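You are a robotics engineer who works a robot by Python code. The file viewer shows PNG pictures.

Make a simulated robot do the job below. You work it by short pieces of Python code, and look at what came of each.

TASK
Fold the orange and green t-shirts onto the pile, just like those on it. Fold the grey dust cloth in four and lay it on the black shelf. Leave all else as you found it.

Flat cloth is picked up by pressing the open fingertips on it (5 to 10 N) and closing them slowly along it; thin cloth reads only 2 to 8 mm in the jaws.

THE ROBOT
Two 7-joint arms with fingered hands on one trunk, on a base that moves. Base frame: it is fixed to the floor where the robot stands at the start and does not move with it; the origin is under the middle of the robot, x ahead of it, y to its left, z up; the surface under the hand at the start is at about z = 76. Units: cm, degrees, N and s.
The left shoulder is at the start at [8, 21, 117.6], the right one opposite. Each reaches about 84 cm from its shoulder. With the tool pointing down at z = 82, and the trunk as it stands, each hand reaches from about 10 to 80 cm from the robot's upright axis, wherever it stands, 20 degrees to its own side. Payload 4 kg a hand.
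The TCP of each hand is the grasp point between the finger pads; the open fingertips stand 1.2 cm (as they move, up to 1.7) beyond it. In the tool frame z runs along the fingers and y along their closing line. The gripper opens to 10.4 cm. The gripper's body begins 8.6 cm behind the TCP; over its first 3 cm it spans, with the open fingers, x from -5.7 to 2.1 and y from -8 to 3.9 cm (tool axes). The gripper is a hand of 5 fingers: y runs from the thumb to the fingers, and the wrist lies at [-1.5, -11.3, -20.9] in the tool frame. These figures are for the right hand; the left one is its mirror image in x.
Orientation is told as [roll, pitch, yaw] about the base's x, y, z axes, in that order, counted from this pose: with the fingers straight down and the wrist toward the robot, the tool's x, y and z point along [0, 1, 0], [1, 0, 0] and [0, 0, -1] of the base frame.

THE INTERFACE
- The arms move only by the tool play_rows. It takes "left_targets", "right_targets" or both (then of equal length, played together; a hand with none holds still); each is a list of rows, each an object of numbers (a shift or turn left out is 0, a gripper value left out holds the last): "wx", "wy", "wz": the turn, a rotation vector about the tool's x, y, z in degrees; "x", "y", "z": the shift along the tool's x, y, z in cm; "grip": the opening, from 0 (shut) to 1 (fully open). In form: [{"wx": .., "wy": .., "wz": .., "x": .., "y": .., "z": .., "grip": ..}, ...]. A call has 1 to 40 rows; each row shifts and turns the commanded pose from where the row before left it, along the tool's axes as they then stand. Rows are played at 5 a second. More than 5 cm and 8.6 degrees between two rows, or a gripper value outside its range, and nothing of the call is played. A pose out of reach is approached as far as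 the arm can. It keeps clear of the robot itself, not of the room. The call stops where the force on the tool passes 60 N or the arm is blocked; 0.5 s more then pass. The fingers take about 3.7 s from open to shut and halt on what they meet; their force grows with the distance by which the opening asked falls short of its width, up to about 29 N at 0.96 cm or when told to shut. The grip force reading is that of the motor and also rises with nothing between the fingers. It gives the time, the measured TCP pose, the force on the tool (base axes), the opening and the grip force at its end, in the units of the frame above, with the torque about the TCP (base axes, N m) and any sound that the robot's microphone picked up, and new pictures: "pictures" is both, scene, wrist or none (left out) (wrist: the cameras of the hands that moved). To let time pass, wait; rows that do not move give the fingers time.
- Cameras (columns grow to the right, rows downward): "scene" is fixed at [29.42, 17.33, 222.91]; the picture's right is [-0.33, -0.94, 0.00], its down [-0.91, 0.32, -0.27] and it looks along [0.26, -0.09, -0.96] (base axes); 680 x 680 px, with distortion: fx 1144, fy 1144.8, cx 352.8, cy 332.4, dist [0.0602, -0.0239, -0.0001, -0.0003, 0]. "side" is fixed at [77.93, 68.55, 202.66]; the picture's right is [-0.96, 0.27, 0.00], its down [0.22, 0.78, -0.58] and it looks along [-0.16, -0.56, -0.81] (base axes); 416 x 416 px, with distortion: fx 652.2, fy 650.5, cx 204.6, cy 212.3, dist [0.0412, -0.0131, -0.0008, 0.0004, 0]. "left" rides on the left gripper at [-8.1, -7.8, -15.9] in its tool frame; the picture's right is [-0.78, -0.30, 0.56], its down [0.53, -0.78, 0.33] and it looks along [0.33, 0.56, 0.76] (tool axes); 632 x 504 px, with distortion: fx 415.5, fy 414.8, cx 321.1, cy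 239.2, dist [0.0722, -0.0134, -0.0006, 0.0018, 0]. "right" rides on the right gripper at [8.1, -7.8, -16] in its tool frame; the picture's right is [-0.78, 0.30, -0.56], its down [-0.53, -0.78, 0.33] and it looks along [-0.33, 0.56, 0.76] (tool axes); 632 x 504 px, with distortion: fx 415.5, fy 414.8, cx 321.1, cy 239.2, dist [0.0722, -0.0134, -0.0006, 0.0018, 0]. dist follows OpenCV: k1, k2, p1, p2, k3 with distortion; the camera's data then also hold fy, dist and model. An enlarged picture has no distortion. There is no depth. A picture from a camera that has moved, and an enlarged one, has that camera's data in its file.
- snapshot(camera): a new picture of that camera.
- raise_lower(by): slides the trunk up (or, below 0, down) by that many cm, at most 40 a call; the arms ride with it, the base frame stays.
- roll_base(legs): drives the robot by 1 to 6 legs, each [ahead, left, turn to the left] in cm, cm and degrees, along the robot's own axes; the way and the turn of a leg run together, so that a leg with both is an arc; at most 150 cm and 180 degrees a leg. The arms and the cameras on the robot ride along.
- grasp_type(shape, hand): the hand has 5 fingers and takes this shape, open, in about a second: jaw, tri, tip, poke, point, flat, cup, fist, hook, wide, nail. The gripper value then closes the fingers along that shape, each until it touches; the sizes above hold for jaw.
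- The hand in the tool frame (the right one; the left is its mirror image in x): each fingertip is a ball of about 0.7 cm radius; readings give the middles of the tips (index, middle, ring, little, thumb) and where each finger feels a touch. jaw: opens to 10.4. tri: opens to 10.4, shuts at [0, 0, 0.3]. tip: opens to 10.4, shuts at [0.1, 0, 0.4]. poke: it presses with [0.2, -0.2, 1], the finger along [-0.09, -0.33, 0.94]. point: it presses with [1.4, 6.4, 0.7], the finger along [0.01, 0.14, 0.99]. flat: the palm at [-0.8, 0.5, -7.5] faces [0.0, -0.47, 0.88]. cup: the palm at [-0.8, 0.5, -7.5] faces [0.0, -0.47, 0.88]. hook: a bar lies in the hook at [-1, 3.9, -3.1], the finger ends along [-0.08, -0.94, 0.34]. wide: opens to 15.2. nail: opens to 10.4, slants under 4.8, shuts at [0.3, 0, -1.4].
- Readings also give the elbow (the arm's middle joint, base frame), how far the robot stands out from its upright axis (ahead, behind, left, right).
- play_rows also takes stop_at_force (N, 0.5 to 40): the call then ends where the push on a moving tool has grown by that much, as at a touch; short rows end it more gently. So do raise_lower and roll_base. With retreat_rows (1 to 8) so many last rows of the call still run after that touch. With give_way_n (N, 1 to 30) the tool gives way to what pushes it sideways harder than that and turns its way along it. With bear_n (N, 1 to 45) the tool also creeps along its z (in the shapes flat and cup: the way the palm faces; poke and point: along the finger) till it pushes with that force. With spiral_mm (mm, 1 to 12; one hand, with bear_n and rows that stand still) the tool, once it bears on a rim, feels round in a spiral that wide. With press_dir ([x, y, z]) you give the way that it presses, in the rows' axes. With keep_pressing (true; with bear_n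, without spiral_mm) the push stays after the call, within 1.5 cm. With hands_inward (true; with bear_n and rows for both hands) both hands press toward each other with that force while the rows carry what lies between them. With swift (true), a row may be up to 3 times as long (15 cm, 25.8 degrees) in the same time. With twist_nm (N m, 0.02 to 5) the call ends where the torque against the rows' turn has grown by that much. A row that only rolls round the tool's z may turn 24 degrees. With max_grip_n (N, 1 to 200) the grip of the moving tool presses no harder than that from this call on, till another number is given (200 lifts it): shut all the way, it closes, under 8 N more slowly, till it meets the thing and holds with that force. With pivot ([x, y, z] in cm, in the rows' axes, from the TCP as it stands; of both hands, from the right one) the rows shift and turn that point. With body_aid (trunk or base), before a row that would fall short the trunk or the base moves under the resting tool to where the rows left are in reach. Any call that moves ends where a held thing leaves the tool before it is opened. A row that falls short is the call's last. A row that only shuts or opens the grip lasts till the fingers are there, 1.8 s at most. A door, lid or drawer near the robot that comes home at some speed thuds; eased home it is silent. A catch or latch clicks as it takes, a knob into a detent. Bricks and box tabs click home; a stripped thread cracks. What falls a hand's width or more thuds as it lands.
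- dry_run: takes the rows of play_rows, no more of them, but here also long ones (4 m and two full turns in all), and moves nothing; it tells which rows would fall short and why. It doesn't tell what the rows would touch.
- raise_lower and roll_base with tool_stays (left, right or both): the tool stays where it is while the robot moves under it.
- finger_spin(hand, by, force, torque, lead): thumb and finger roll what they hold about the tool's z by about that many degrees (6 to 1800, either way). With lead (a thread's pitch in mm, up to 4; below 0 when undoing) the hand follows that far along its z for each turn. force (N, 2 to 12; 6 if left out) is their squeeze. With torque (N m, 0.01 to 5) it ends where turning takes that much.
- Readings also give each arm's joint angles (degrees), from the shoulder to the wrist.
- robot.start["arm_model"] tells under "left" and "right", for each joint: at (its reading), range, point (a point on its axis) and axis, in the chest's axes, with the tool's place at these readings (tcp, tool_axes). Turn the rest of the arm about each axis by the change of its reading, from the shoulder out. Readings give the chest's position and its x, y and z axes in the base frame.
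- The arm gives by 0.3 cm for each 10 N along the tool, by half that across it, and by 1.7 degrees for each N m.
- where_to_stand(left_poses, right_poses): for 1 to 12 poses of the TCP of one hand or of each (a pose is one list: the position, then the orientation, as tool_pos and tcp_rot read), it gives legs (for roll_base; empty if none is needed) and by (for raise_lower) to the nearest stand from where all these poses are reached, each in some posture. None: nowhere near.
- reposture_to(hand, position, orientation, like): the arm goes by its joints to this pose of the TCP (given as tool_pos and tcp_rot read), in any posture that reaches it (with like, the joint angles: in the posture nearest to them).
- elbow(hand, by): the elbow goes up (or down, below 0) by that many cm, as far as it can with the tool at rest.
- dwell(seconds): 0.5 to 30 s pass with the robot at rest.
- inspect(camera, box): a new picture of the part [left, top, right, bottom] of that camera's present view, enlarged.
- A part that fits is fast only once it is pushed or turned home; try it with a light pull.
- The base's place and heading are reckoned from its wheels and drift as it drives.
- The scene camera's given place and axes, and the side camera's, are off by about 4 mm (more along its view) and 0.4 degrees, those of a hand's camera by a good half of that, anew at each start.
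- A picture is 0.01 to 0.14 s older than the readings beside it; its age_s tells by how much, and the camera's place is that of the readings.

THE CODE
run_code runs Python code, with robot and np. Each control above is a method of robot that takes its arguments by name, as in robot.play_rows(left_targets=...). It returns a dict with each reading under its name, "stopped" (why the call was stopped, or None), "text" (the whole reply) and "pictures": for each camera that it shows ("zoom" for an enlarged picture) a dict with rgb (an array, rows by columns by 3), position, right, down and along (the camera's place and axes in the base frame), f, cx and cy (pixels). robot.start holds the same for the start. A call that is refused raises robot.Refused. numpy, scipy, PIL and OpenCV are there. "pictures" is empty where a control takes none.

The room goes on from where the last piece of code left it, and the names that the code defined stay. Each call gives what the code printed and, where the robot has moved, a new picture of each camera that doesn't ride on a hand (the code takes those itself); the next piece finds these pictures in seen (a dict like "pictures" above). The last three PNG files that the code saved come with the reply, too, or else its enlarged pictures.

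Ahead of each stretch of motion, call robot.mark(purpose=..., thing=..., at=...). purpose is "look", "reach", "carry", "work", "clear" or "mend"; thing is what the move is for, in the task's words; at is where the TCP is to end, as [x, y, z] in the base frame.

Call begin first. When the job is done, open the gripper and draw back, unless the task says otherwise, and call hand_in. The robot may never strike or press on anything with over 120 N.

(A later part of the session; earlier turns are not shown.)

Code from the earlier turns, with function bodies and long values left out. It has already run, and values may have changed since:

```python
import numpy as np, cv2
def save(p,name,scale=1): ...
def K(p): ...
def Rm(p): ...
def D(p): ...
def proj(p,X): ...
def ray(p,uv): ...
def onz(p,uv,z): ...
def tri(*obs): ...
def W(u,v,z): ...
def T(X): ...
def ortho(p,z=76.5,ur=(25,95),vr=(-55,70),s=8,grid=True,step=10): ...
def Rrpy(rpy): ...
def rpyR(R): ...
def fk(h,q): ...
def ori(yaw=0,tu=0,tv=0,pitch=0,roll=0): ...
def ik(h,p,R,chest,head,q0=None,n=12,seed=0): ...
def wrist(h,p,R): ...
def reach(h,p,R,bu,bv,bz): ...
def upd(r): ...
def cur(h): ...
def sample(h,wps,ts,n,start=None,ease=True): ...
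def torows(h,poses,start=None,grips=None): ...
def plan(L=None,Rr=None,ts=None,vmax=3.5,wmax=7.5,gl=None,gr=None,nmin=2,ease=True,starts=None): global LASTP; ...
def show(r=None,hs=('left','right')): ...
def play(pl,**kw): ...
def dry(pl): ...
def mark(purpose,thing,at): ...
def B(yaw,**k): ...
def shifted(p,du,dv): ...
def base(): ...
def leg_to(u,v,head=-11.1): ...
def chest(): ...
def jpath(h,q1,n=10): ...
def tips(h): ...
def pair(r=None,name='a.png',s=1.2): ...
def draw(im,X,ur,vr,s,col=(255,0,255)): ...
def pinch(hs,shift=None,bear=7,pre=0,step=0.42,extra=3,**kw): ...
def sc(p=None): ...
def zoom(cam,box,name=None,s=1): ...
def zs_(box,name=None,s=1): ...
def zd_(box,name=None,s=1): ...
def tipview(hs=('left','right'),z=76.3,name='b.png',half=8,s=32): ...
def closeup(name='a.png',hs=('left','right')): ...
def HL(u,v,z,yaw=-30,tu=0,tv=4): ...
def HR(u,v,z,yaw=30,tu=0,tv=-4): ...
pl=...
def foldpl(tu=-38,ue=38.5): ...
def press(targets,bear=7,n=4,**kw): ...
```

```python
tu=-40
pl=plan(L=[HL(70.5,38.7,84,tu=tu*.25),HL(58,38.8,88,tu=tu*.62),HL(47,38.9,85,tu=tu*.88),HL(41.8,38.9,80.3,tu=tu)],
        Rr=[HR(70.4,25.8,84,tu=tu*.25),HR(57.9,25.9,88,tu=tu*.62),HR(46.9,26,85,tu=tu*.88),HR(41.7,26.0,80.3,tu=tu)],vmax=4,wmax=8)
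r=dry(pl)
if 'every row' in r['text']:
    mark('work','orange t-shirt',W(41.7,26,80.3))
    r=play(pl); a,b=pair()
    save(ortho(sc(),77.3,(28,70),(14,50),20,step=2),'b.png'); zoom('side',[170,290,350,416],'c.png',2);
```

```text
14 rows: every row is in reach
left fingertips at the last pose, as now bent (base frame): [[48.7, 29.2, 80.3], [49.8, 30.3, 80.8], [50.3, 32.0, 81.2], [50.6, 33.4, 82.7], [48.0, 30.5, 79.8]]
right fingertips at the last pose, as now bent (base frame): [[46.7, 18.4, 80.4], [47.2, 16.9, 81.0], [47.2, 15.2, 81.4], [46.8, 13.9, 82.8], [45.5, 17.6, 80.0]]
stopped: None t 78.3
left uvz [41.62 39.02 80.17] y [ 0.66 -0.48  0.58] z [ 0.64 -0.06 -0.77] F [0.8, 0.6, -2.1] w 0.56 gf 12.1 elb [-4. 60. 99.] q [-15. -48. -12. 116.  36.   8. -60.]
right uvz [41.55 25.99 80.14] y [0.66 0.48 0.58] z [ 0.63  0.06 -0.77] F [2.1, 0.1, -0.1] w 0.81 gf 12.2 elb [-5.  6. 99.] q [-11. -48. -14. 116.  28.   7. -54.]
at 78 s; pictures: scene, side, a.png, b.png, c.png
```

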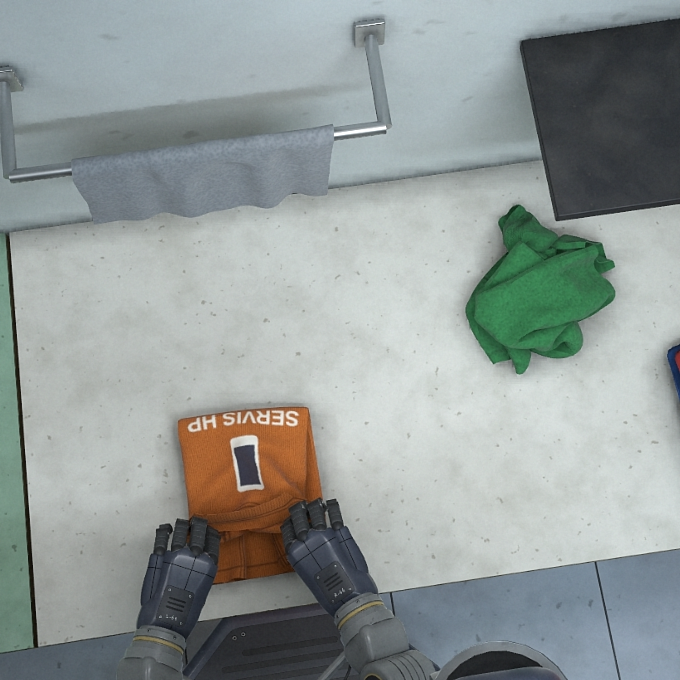

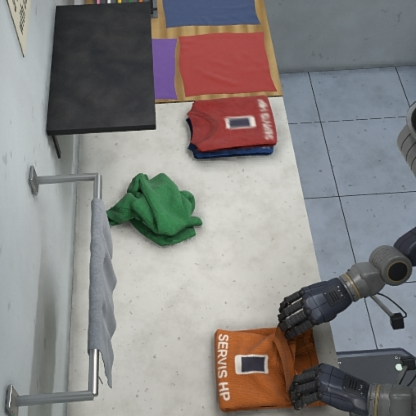

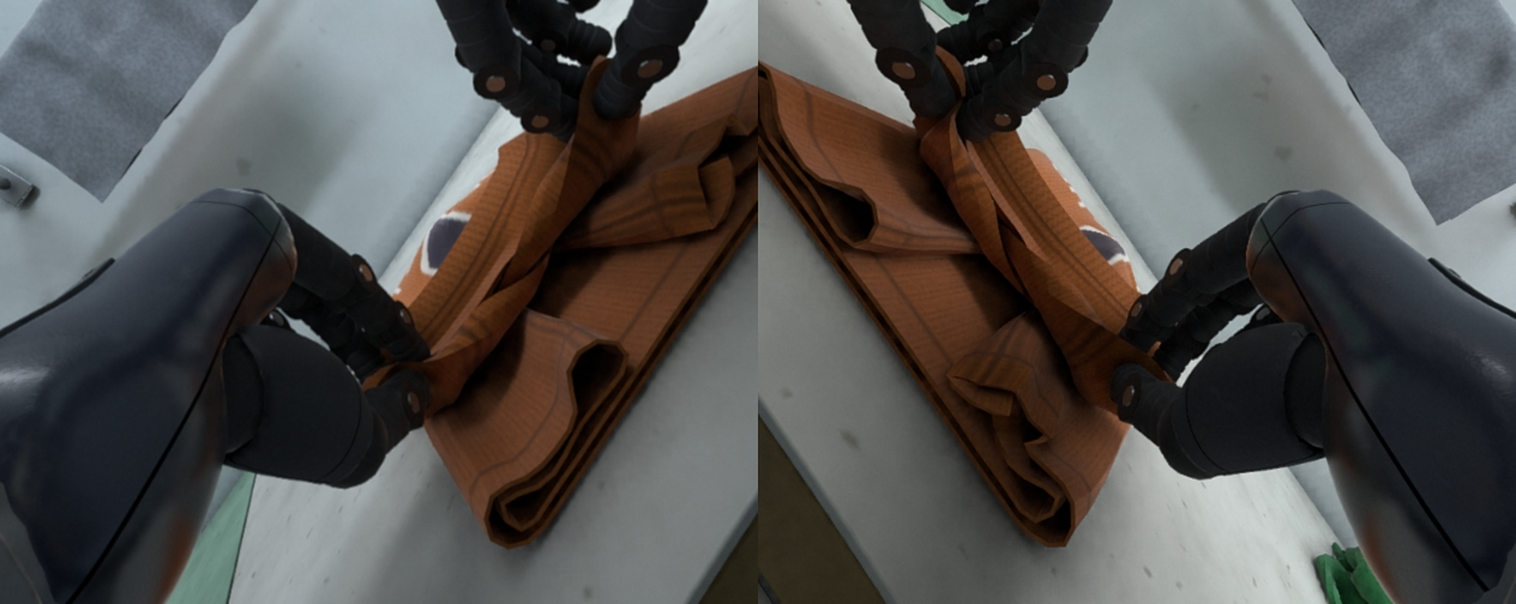

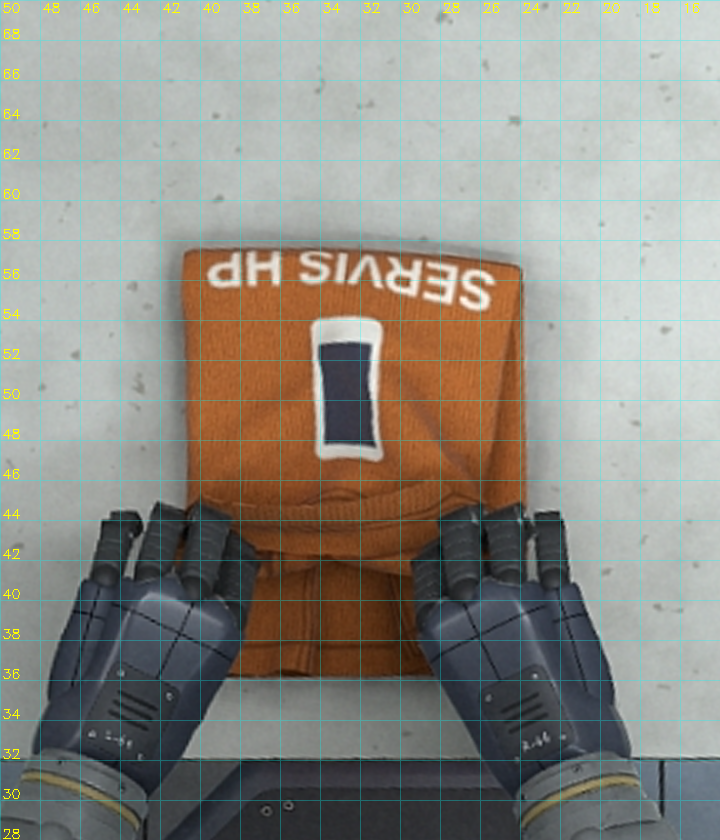

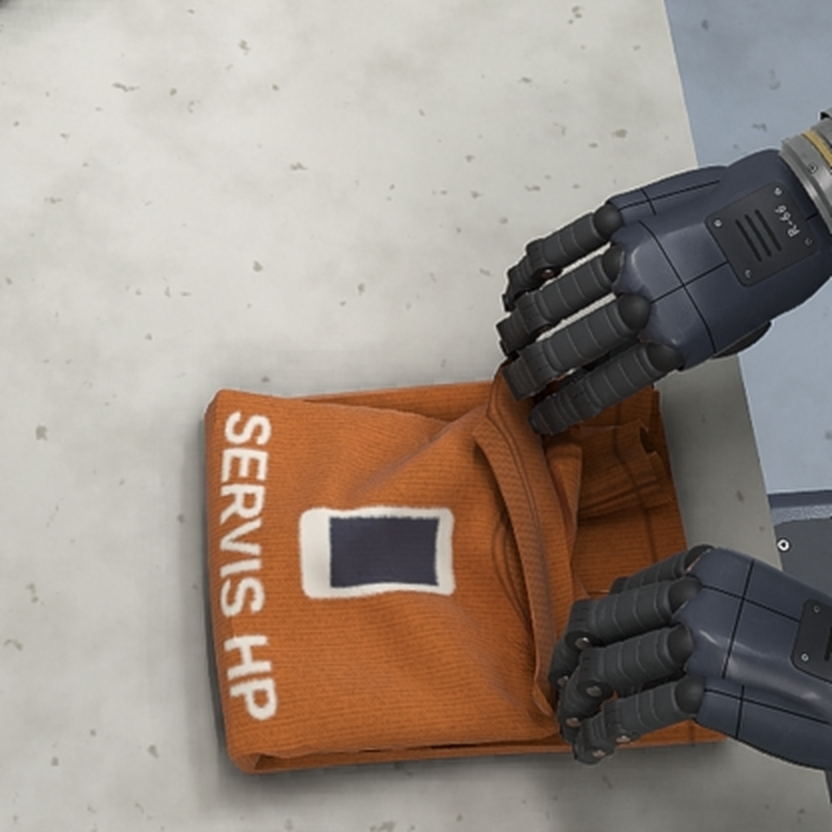

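```python
mark('work','orange t-shirt',W(41.4,25.3,80.1))
pl=plan(L=[HL(40.7,39.2,80.2,tu=tu)],Rr=[HR(41.4,25.2,80.1,tu=tu)],nmin=3)
for k in pl: pl[k]+=[dict(grip=0.14),dict(grip=0.22),dict(grip=0.28),{}]
r=play(pl); a,b=pair()
save(ortho(sc(),78,(28,70),(14,50),20,step=2),'b.png'); zoom('side',[200,300,340,416],'c.png',2);
```

```text
stopped: None t 80.6
left uvz [40.73 39.16 80.13] y [ 0.65 -0.48  0.59] z [ 0.64 -0.07 -0.76] F [1.8, 0.3, -1.1] w 2.99 gf 0.0 elb [ -5.  61. 100.] q [-17. -49. -12. 116.  36.  11. -59.]
right uvz [41.44 25.23 80.11] y [0.66 0.47 0.59] z [ 0.64  0.06 -0.76] F [2.0, -0.5, -0.7] w 2.74 gf 0.0 elb [-5.  5. 99.] q [-14. -49. -12. 116.  28.   9. -52.]
at 81 s; pictures: scene, side, a.png, b.png, c.png
```

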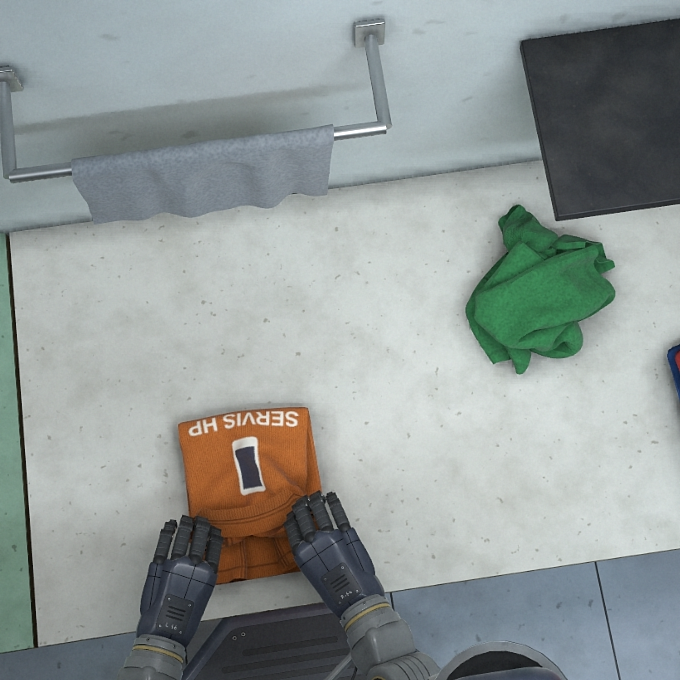

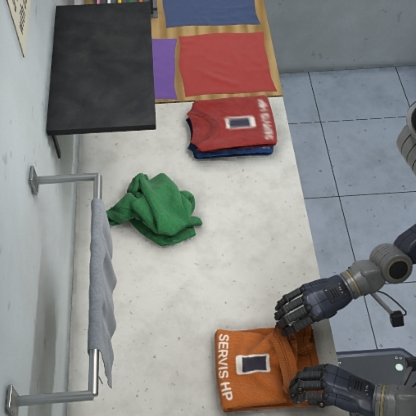

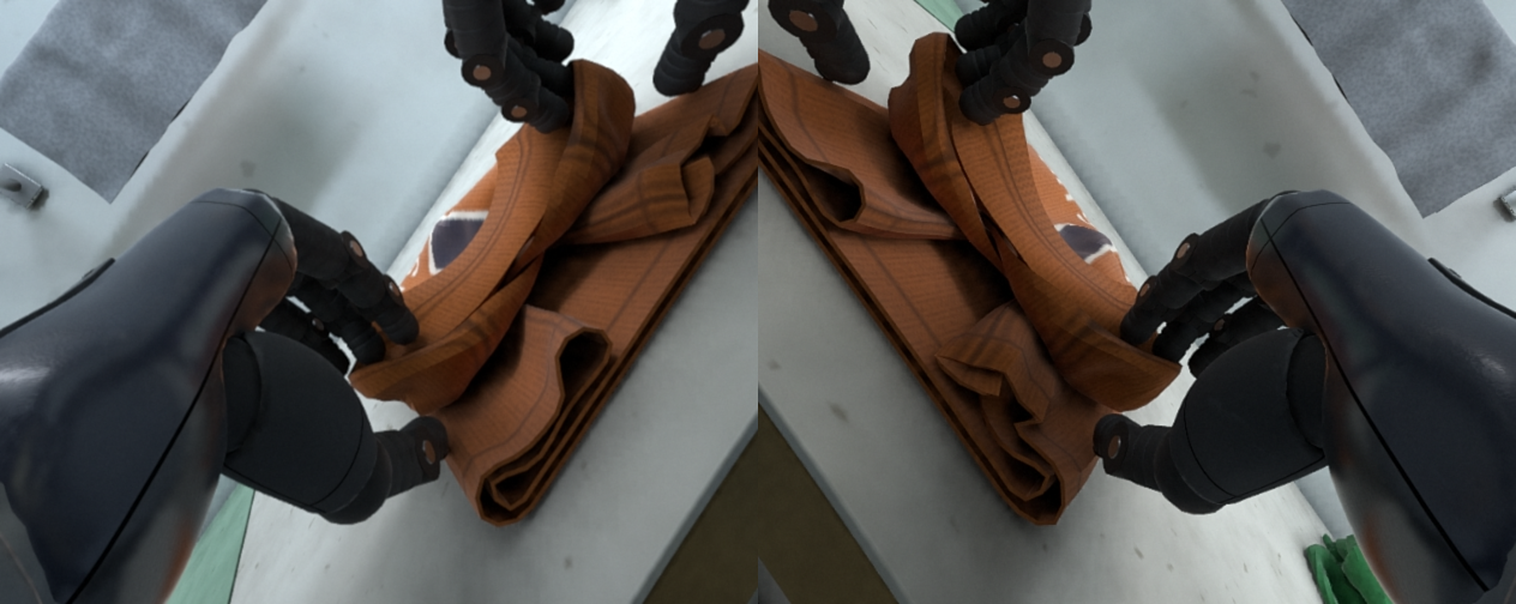

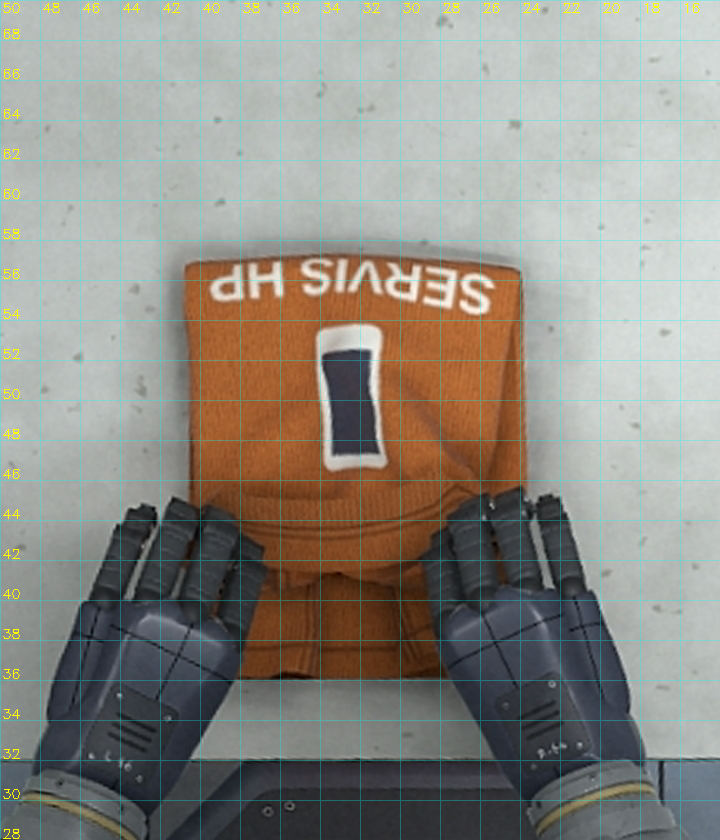

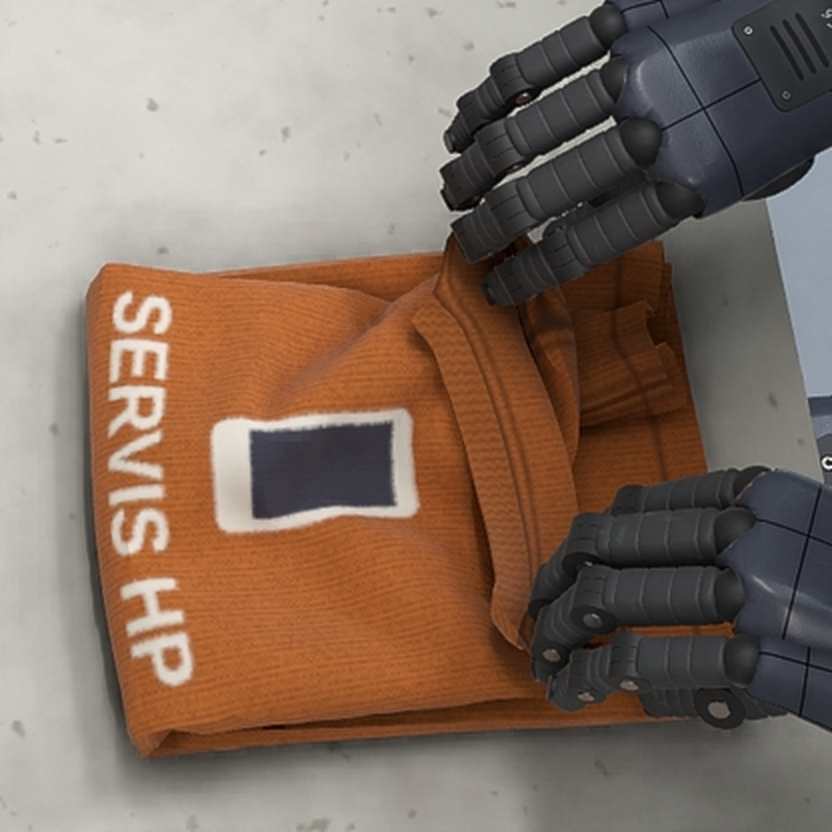

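```python
a=zs_([170,400,340,570],'a.png',1.4); b=zd_([200,300,340,416],'c.png',2)
```

```text
at 81 s; pictures: a.png, c.png
```

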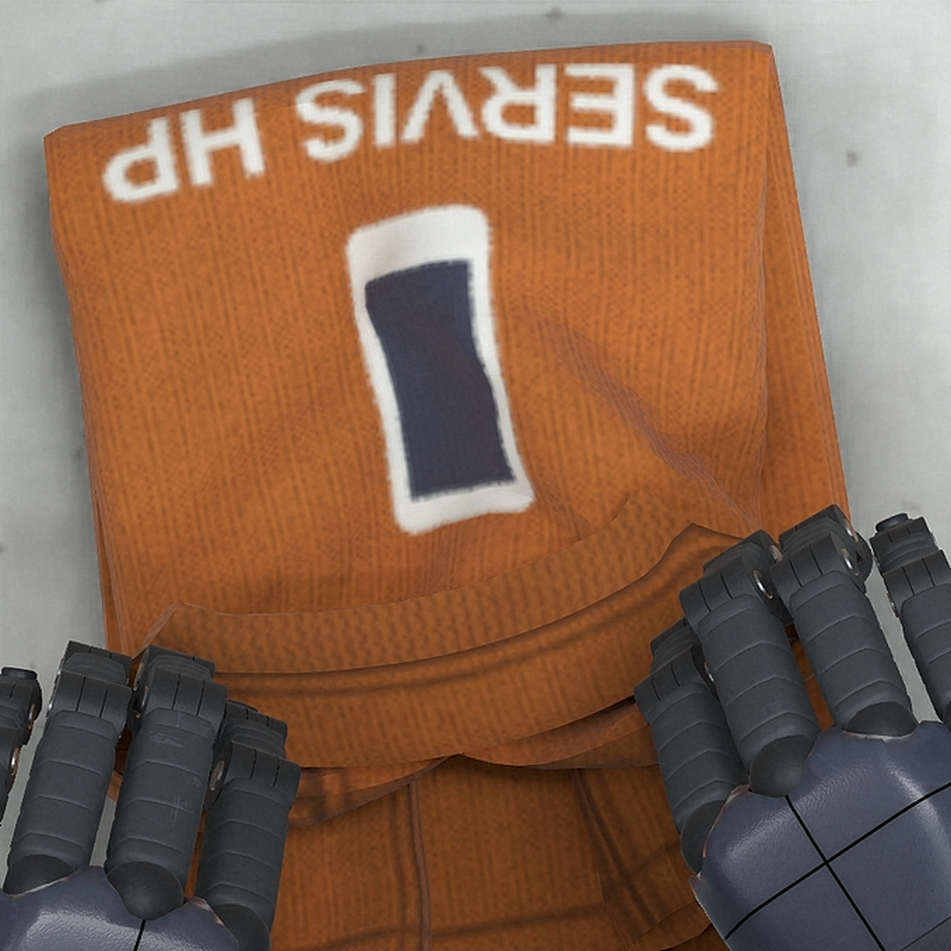

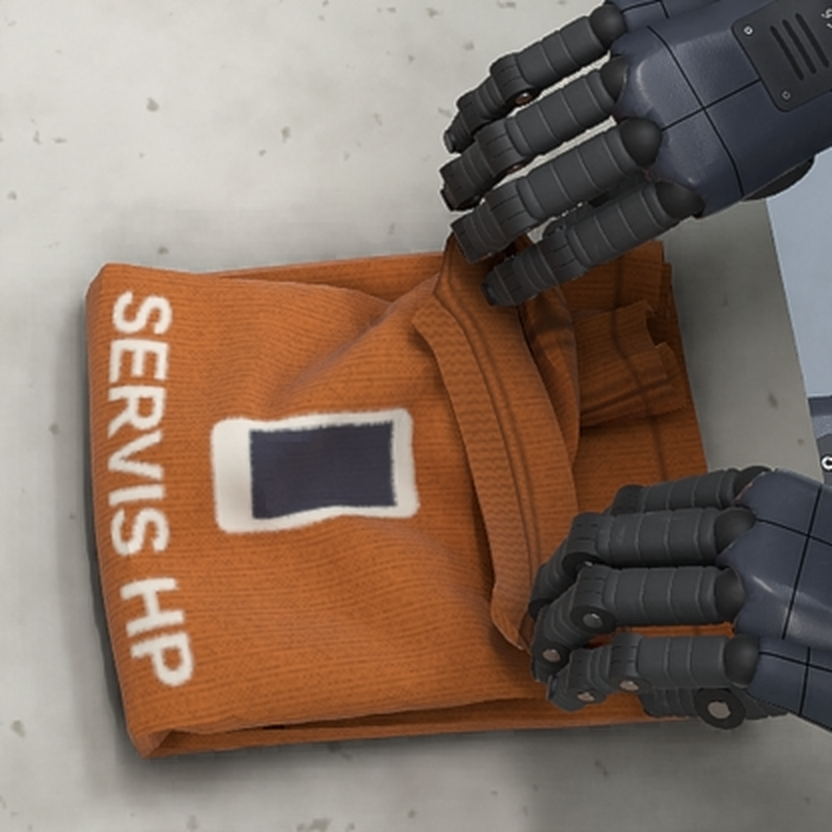

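```python
def tz(lst,a,b,sa,sb):
    for nm,p,q in lst:
        X,e=tri((a,np.array(p)/sa),(b,np.array(q)/sb)); print(nm,T(X),e)
tz([('tipR',(640,490),(412,320)),('tipL',(183,603),(492,613)),('screen near L',(412,500),(397,506)),('screen near R',(514,482),(393,422)),('screen far L',(366,283),(254,519)),('screen far R',(468,261),(251,430)),('P',(108,185),(190,675)),('S',(700,145),(165,300)),('foldR',(768,44),(105,266))],a,b,1.4,2)
```

```text
tipR [46.12 28.13 81.31] [0.05, 0.05]
tipL [45.01 38.44 81.4 ] [0.15, 0.15]
screen near L [47.09 33.39 78.18] [0.07, 0.07]
screen near R [46.99 30.97 79.5 ] [0.04, 0.04]
screen far L [52.01 33.78 78.94] [0.07, 0.07]
screen far R [51.89 31.32 80.53] [0.05, 0.05]
P [54.81 39.24 80.  ] [0.15, 0.15]
S [54.12 25.81 79.11] [0.04, 0.04]
foldR [56.18 24.05 78.61] [0.13, 0.13]
at 81 s; pictures: none, as the robot has not moved
```

```python
pl=plan(L=[HL(42.3,39.3,82.4,tu=-28),HL(44.2,39.3,82.6,tu=-12),HL(44.0,39.3,80.9,tu=-3),HL(38,39.3,80.5,tu=-3),HL(30.5,39.5,80.2,tu=-3),HL(30,42,84,tu=-3)],
        Rr=[HR(43.2,25.3,82.4,tu=-28),HR(45.2,25.5,82.6,tu=-12),HR(45.0,25.6,80.9,tu=-3),HR(38.5,25.4,80.5,tu=-3),HR(30.7,25.2,80.2,tu=-3),HR(30,22.5,84,tu=-3)],vmax=2.6,wmax=6,gl=0.62,gr=0.62)
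r=dry(pl)
if 'every row' in r['text']:
    mark('work','orange t-shirt',W(30,22.5,84))
    r=play(pl); pair()
    a=zs_([160,395,360,605],'b.png',1.4); b=zd_([200,300,340,416],'c.png',2)
```

```text
21 rows: left hand would fall short: row 21 (row 21: the arm would meet the robot's body; short by 0.5 cm and 0.0 degrees; the last pose is in reach with the trunk moved by 5.0 cm; with body_aid the robot looks for a place from which the rows are in reach)
right hand would fall short: row 21 (row 21: the arm would meet the robot's body; short by 0.4 cm and 0.0 degrees; the last pose is in reach with the trunk moved by 5.0 cm; with body_aid the robot looks for a place from which the rows are in reach)
left fingertips at the last pose, as now bent (base frame): [[38.7, 33.6, 83.8], [39.9, 34.8, 83.7], [41.0, 36.1, 84.1], [42.1, 37.2, 85.2], [35.8, 36.9, 83.5]]
right fingertips at the last pose, as now bent (base frame): [[35.5, 17.5, 83.8], [36.1, 15.9, 83.7], [36.7, 14.3, 84.1], [37.2, 12.8, 85.2], [31.7, 15.5, 83.5]]
at 81 s; pictures: scene, side
```

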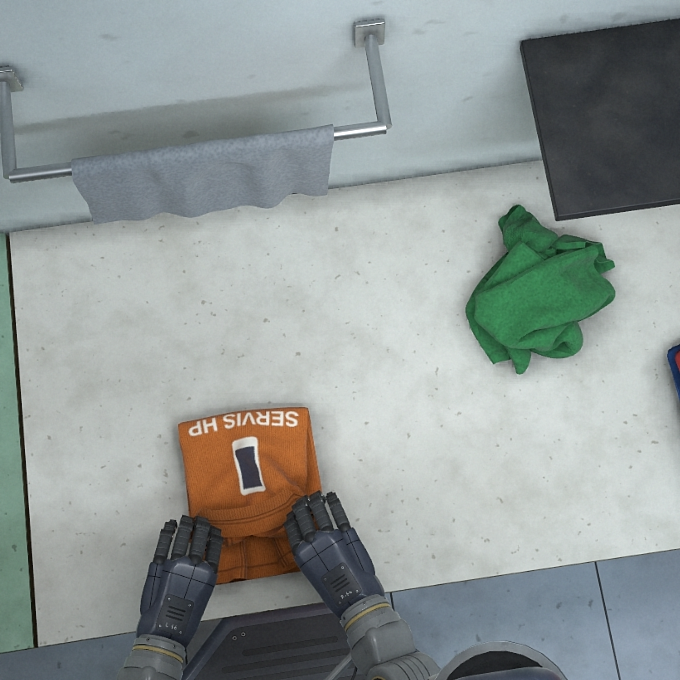

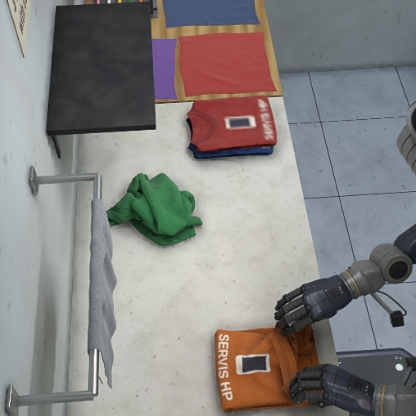

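```python
pl=plan(L=[HL(42.3,39.3,82.4,tu=-28),HL(44.2,39.3,82.6,tu=-12),HL(44.0,39.3,80.9,tu=-3),HL(38,39.3,80.6,tu=2),HL(31.3,39.5,80.6,tu=8),HL(33,46,84,tu=10)],
        Rr=[HR(43.2,25.3,82.4,tu=-28),HR(45.2,25.5,82.6,tu=-12),HR(45.0,25.6,80.9,tu=-3),HR(38.5,25.4,80.6,tu=2),HR(31.4,25.2,80.6,tu=8),HR(33,19,84,tu=10)],vmax=2.6,wmax=6,gl=0.62,gr=0.62)
r=dry(pl)
if 'every row' in r['text']:
    mark('work','orange t-shirt',W(33,19,84))
    r=play(pl); pair()
    a=zs_([160,395,360,605],'b.png',1.4); b=zd_([200,300,340,416],'c.png',2)
```

```text
23 rows: every row is in reach
left fingertips at the last pose, as now bent (base frame): [[42.3, 37.0, 83.5], [43.5, 38.2, 83.2], [44.6, 39.5, 83.3], [46.0, 40.5, 84.3], [39.5, 40.3, 84.0]]
right fingertips at the last pose, as now bent (base frame): [[37.7, 13.5, 83.4], [38.3, 11.9, 83.2], [38.9, 10.3, 83.3], [39.7, 8.8, 84.3], [33.9, 11.5, 83.9]]
stopped: None t 86.1
left uvz [33.03 46.02 84.07] y [ 0.86 -0.5  -0.11] z [-0.17 -0.06 -0.98] F [-2.1, 0.1, -2.1] w 6.19 gf 0.1 elb [ 1. 48. 94.] q [ 18. -34.  -8. 143.  21. -90. -36.]
right uvz [32.97 18.93 83.95] y [ 0.85  0.51 -0.11] z [-0.17  0.07 -0.98] F [-1.4, 2.0, 0.5] w 6.52 gf 0.1 elb [ 1. 18. 94.] q [ 23. -36. -10. 143.  21. -90. -39.]
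at 86 s; pictures: scene, side, a.png, b.png, c.png
```

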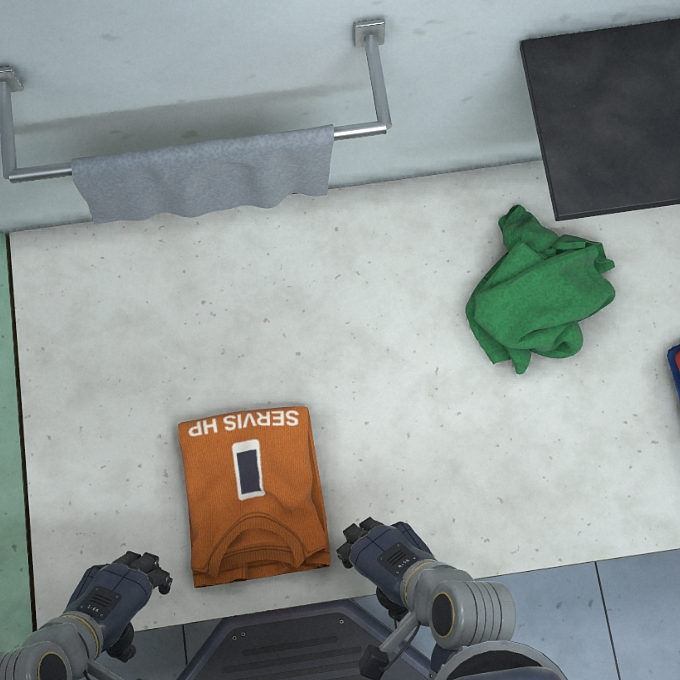

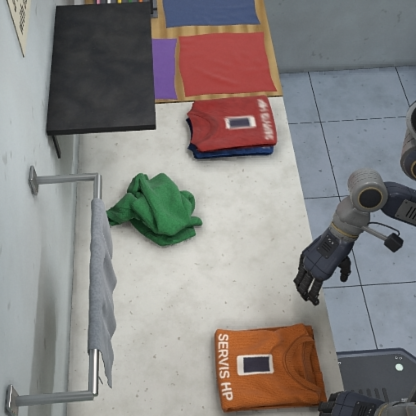

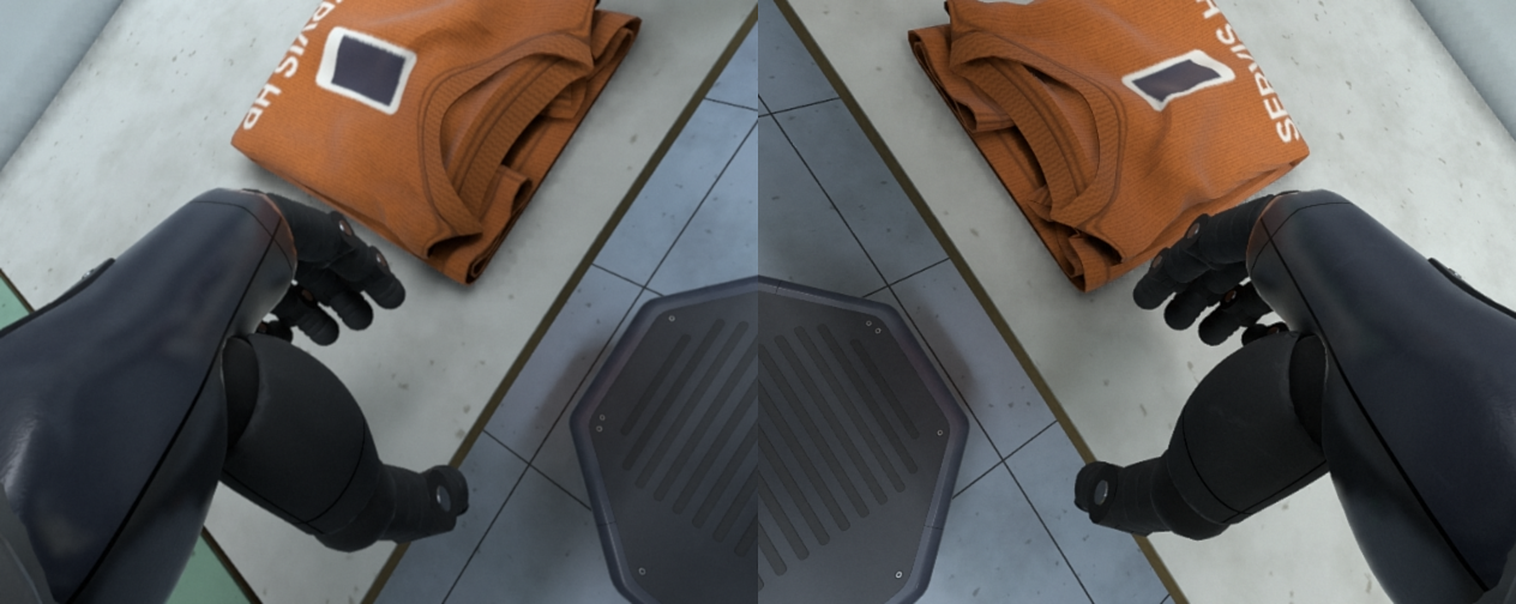

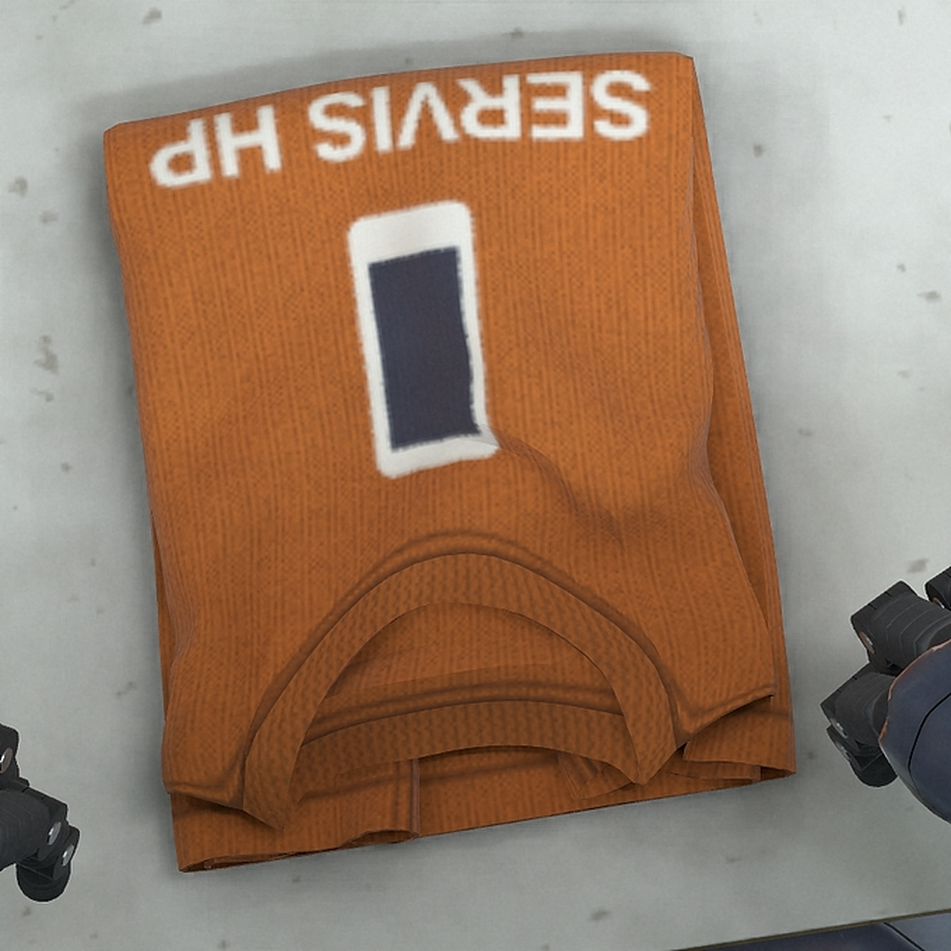

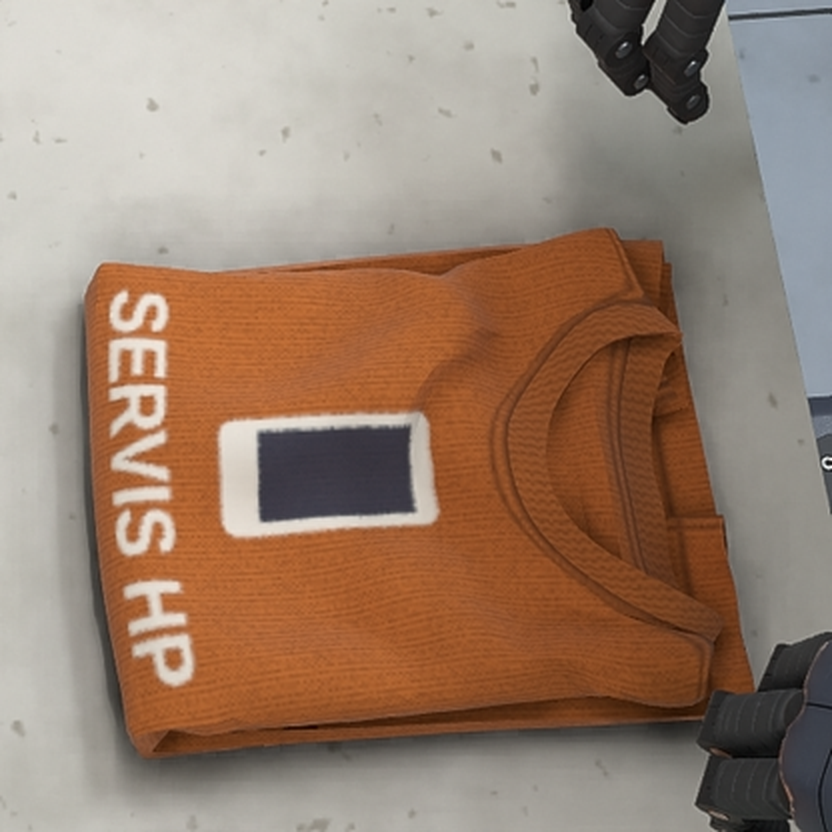

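```python
tz([('tipR',(642,783),(681,335)),('tipL',(281,828),(722,634)),('screen near L',(393,450),(415,511)),('screen near R',(480,434),(410,425)),('screen far L',(370,263),(260,521)),('screen far R',(457,247),(258,431)),('P',(155,172),(190,675)),('foldR',(692,57),(101,264)),('shoulderR',(775,696),(612,229)),('hemR',(795,773),(662,240)),('neck',(458,553),(507,440))],a,b,1.4,2)
save(ortho(sc(),78,(30,64),(16,50),24,step=2),'b.png')
```

```text
tipR [36.51 28.03 78.28] [0.05, 0.05]
tipL [36.78 38.1  76.9 ] [0.14, 0.14]
screen near L [46.51 33.66 78.3 ] [0.05, 0.05]
screen near R [46.42 31.14 79.54] [0.03, 0.03]
screen far L [51.77 33.68 78.45] [0.06, 0.06]
screen far R [51.6  31.12 79.91] [0.04, 0.04]
P [54.81 39.23 79.97] [0.15, 0.15]
foldR [56.26 23.97 78.54] [0.07, 0.07]
shoulderR [38.29 24.09 78.71] [0.02, 0.02]
hemR [36.27 23.87 77.07] [0.04, 0.04]
neck [43.27 32.09 79.9 ] [0.01, 0.01]
at 86 s; pictures: b.png
```

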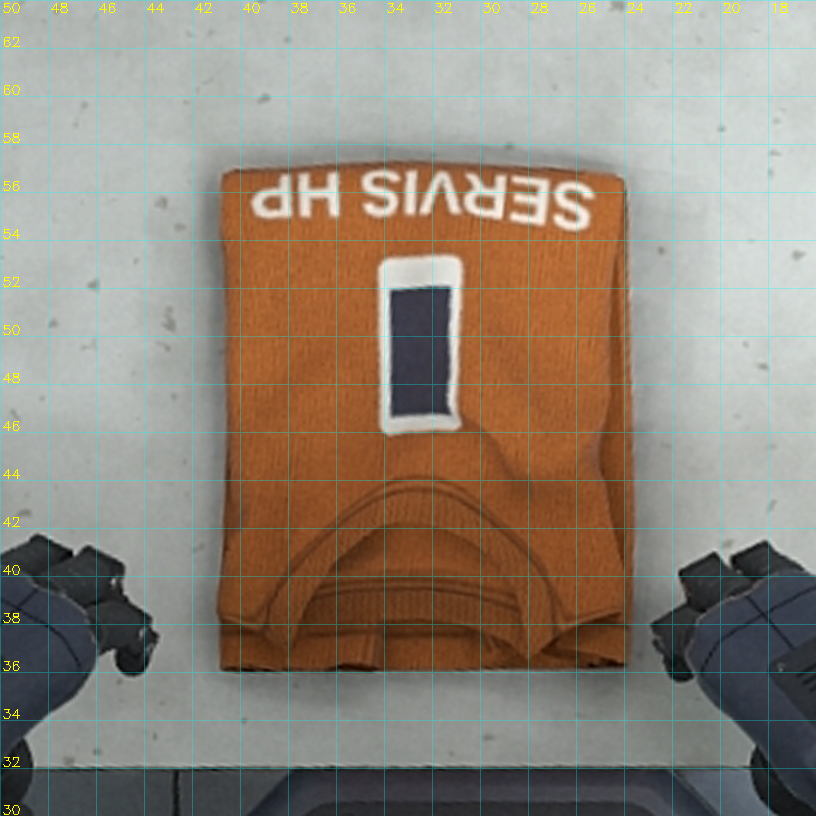

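```python
def spinpl(h,y0,y1,c=(46.6,32.4),z=78.3):
    ys=np.linspace(y0,y1,5)
    w=[(W(c[0]-4,c[1]+(5 if h=='left' else -5),85),ori(y0*0.7+(0.3*(-30 if h=='left' else 30)))),(W(*c,82),ori(y0))]+[(W(*c,z),ori(y)) for y in ys]
    return w
for h,y0,y1 in [('right',0,180),('right',-30,150),('right',-60,120),('left',0,-180),('left',30,-150)]:
    w=spinpl(h,y0,y1); o='left' if h=='right' else 'right'
    wo=[(W(40,57 if o=='left' else 8,88),ori(-30 if o=='left' else 30))]*len(w)
    pl=plan(L=w if h=='left' else wo,Rr=w if h=='right' else wo,vmax=4.5,wmax=8.5,ease=False)
    print(h,y0,y1); dry(pl)
```

```text
right 0 180
rows 42 (merged in pairs)
42 rows: every row is in reach
left fingertips at the last pose, as now bent (base frame): [[52.7, 45.2, 87.4], [53.9, 46.5, 87.4], [55.1, 47.7, 87.8], [56.2, 48.7, 89.0], [47.2, 50.9, 87.6]]
right fingertips at the last pose, as now bent (base frame): [[48.0, 22.9, 77.9], [48.3, 24.6, 77.8], [48.6, 26.3, 78.2], [48.8, 27.7, 79.4], [55.9, 22.0, 77.9]]
right -30 150
30 rows: every row is in reach
left fingertips at the last pose, as now bent (base frame): [[52.7, 45.2, 87.4], [53.9, 46.5, 87.4], [55.1, 47.7, 87.8], [56.2, 48.7, 89.0], [47.2, 50.9, 87.6]]
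right fingertips at the last pose, as now bent (base frame): [[48.6, 24.9, 77.8], [49.7, 26.2, 77.8], [50.8, 27.5, 78.2], [51.7, 28.6, 79.4], [55.0, 20.2, 77.9]]
right -60 120
33 rows: every row is in reach
left fingertips at the last pose, as now bent (base frame): [[52.7, 45.2, 87.4], [53.8, 46.5, 87.4], [55.0, 47.7, 87.8], [56.2, 48.7, 89.0], [47.2, 50.9, 87.5]]
right fingertips at the last pose, as now bent (base frame): [[50.1, 26.3, 77.8], [51.7, 26.8, 77.8], [53.3, 27.5, 78.2], [54.6, 27.9, 79.4], [53.2, 19.0, 77.9]]
left 0 -180
rows 42 (merged in pairs)
42 rows: every row is in reach
left fingertips at the last pose, as now bent (base frame): [[48.1, 24.1, 77.8], [47.8, 22.5, 77.9], [47.3, 20.8, 78.3], [46.9, 19.4, 79.5], [55.7, 22.0, 77.9]]
right fingertips at the last pose, as now bent (base frame): [[44.3, 2.0, 87.6], [44.8, 0.3, 87.6], [45.5, -1.2, 88.0], [45.9, -2.5, 89.2], [37.0, -1.2, 87.7]]
left 30 -150
30 rows: every row is in reach
left fingertips at the last pose, as now bent (base frame): [[47.9, 22.1, 77.8], [48.5, 20.5, 77.8], [48.9, 18.9, 78.2], [49.2, 17.4, 79.5], [55.6, 24.1, 77.9]]
right fingertips at the last pose, as now bent (base frame): [[44.3, 2.0, 87.6], [44.9, 0.4, 87.6], [45.5, -1.2, 88.0], [46.0, -2.5, 89.2], [37.0, -1.2, 87.8]]
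at 86 s; pictures: scene, side
```

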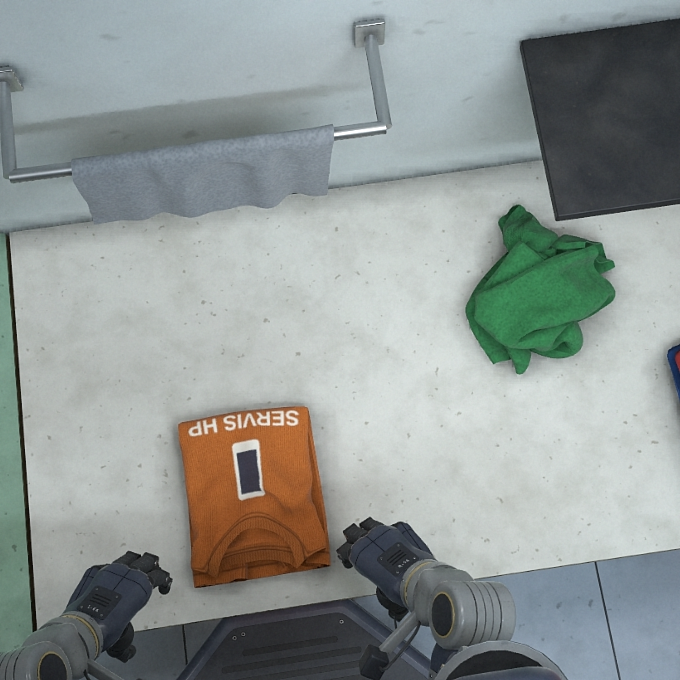

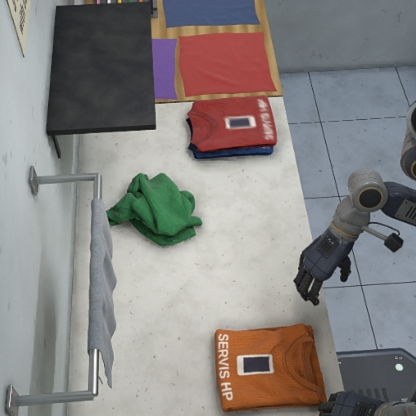

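```python
pl=plan(Rr=[(W(40,26,86),ori(0,tu=4)),(W(45.8,32,84),ori(-26)),(W(46.6,32.4,81),ori(-30))],L=[(W(37,51,86),ori(-35,tu=5)),(W(43,54,87),ori(-40)),(W(46,55,87),ori(-45))],vmax=3.5,gr=1.0,gl=0.35)
r=dry(pl)
mark('reach','orange t-shirt',W(46.6,32.4,78.3))
r=play(pl)
press({'right':W(46.6,32.4,78.9)},bear=3,n=4)
zoom('right',[0,60,560,504],'a.png',1.4); zd_([200,300,340,416],'c.png',2);
```

```text
11 rows: every row is in reach
left fingertips at the last pose, as now bent (base frame): [[57.4, 41.6, 86.4], [58.8, 42.5, 86.4], [60.2, 43.4, 86.8], [61.6, 44.0, 88.0], [53.5, 48.5, 86.5]]
right fingertips at the last pose, as now bent (base frame): [[55.3, 20.7, 80.5], [54.2, 19.4, 80.5], [53.1, 18.0, 80.9], [52.2, 17.0, 82.2], [48.9, 25.4, 80.6]]
stopped: None t 89.7
left uvz [46.05 55.07 86.78] y [ 0.71 -0.71 -0.  ] z [-0.01 -0.   -1.  ] F [-0.4, -0.4, -0.7] w 3.65 gf 0.0 elb [20. 54. 88.] q [  22.    6.    5.  122.   37. -112.  -53.]
right uvz [46.61 32.35 80.95] y [ 0.87 -0.5  -0.  ] z [-0. -0. -1.] F [-0.4, 0.5, -0.3] w 9.38 gf 0.0 elb [12. 22. 90.] q [  69.  -26. -109.  102.  -59.  -90.   57.]
stopped: None t 91.4
right uvz [46.6  32.36 78.39] y [ 0.87 -0.5   0.  ] z [-0. -0. -1.] F [-0.8, 0.5, 1.1] w 9.49 gf 0.1 elb [12. 21. 90.] q [  67.  -24. -106.   99.  -56.  -88.   61.]
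at 92 s; pictures: scene, side, a.png, c.png
```

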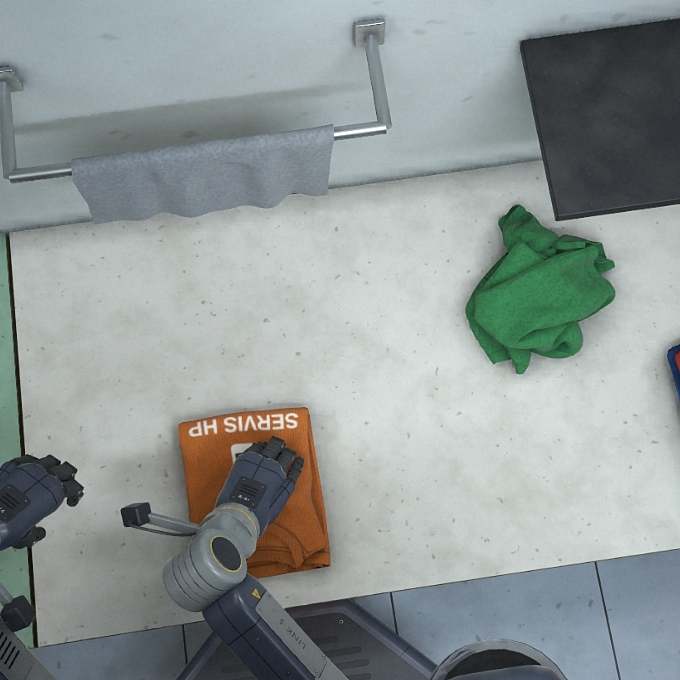

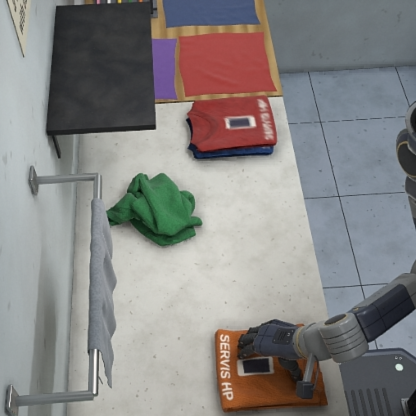

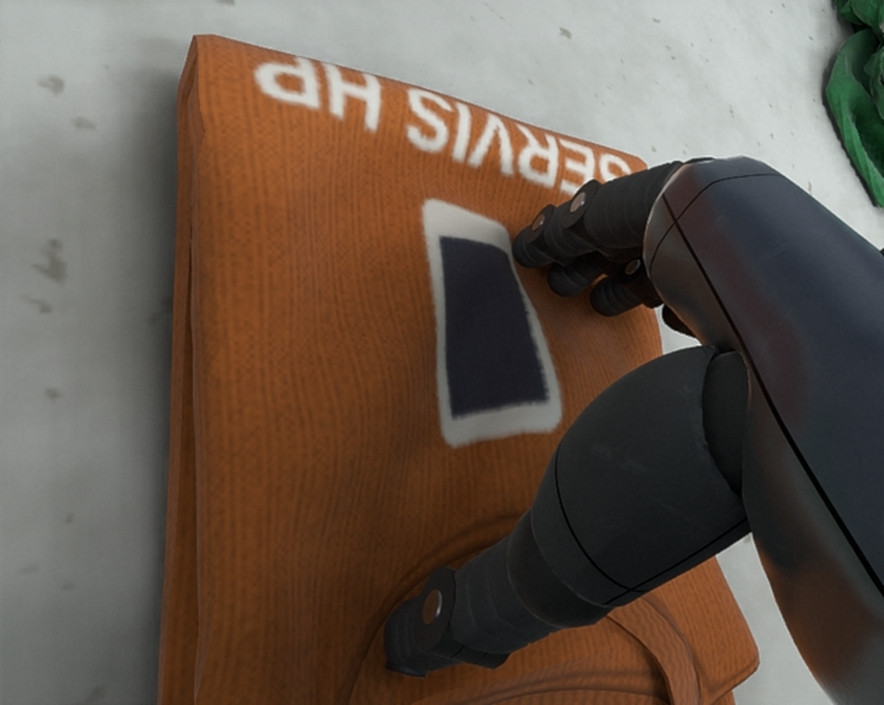

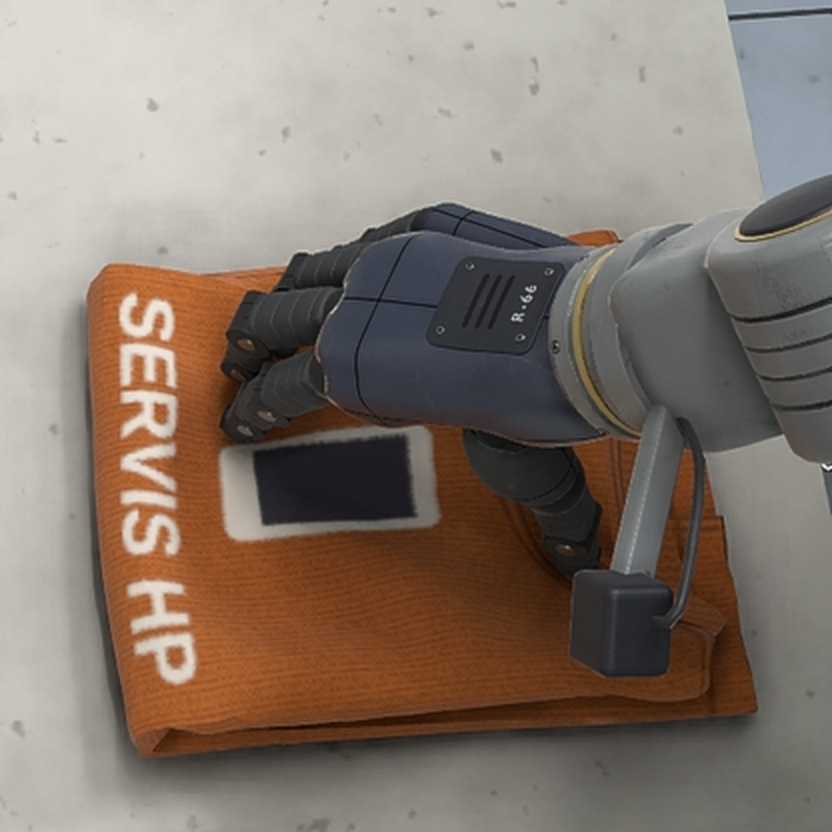

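```python
pl=plan(Rr=[(W(46.8+i*0.2,32.4,78.25),ori(-30+45*(i+1))) for i in range(4)],wmax=8,ease=False); dry(pl)
mark('work','orange t-shirt',W(47.4,32.4,78.25))
pl=plan(Rr=[(W(46.6,32.4,78.22),ori(-28)),(W(46.9,32.4,78.22),ori(10))],wmax=6.5)
r=play(pl)
zs_([150,390,370,610],'a.png',1.2); zd_([190,290,350,416],'c.png',2);
```

```text
23 rows: every row is in reach
right fingertips at the last pose, as now bent (base frame): [[47.9, 26.1, 78.0], [49.0, 27.4, 77.8], [50.0, 28.6, 78.2], [51.3, 29.6, 80.0], [57.2, 18.9, 78.0]]
stopped: None t 95.7
right uvz [46.93 32.38 78.28] y [ 0.99  0.17 -0.  ] z [-0. -0. -1.] F [-0.9, -0.1, 1.2] w 10.22 gf 0.1 elb [20.  6. 88.] q [  51.   10. -104.  111.  -16.  -81.   44.]
at 96 s; pictures: scene, side, a.png, c.png
```

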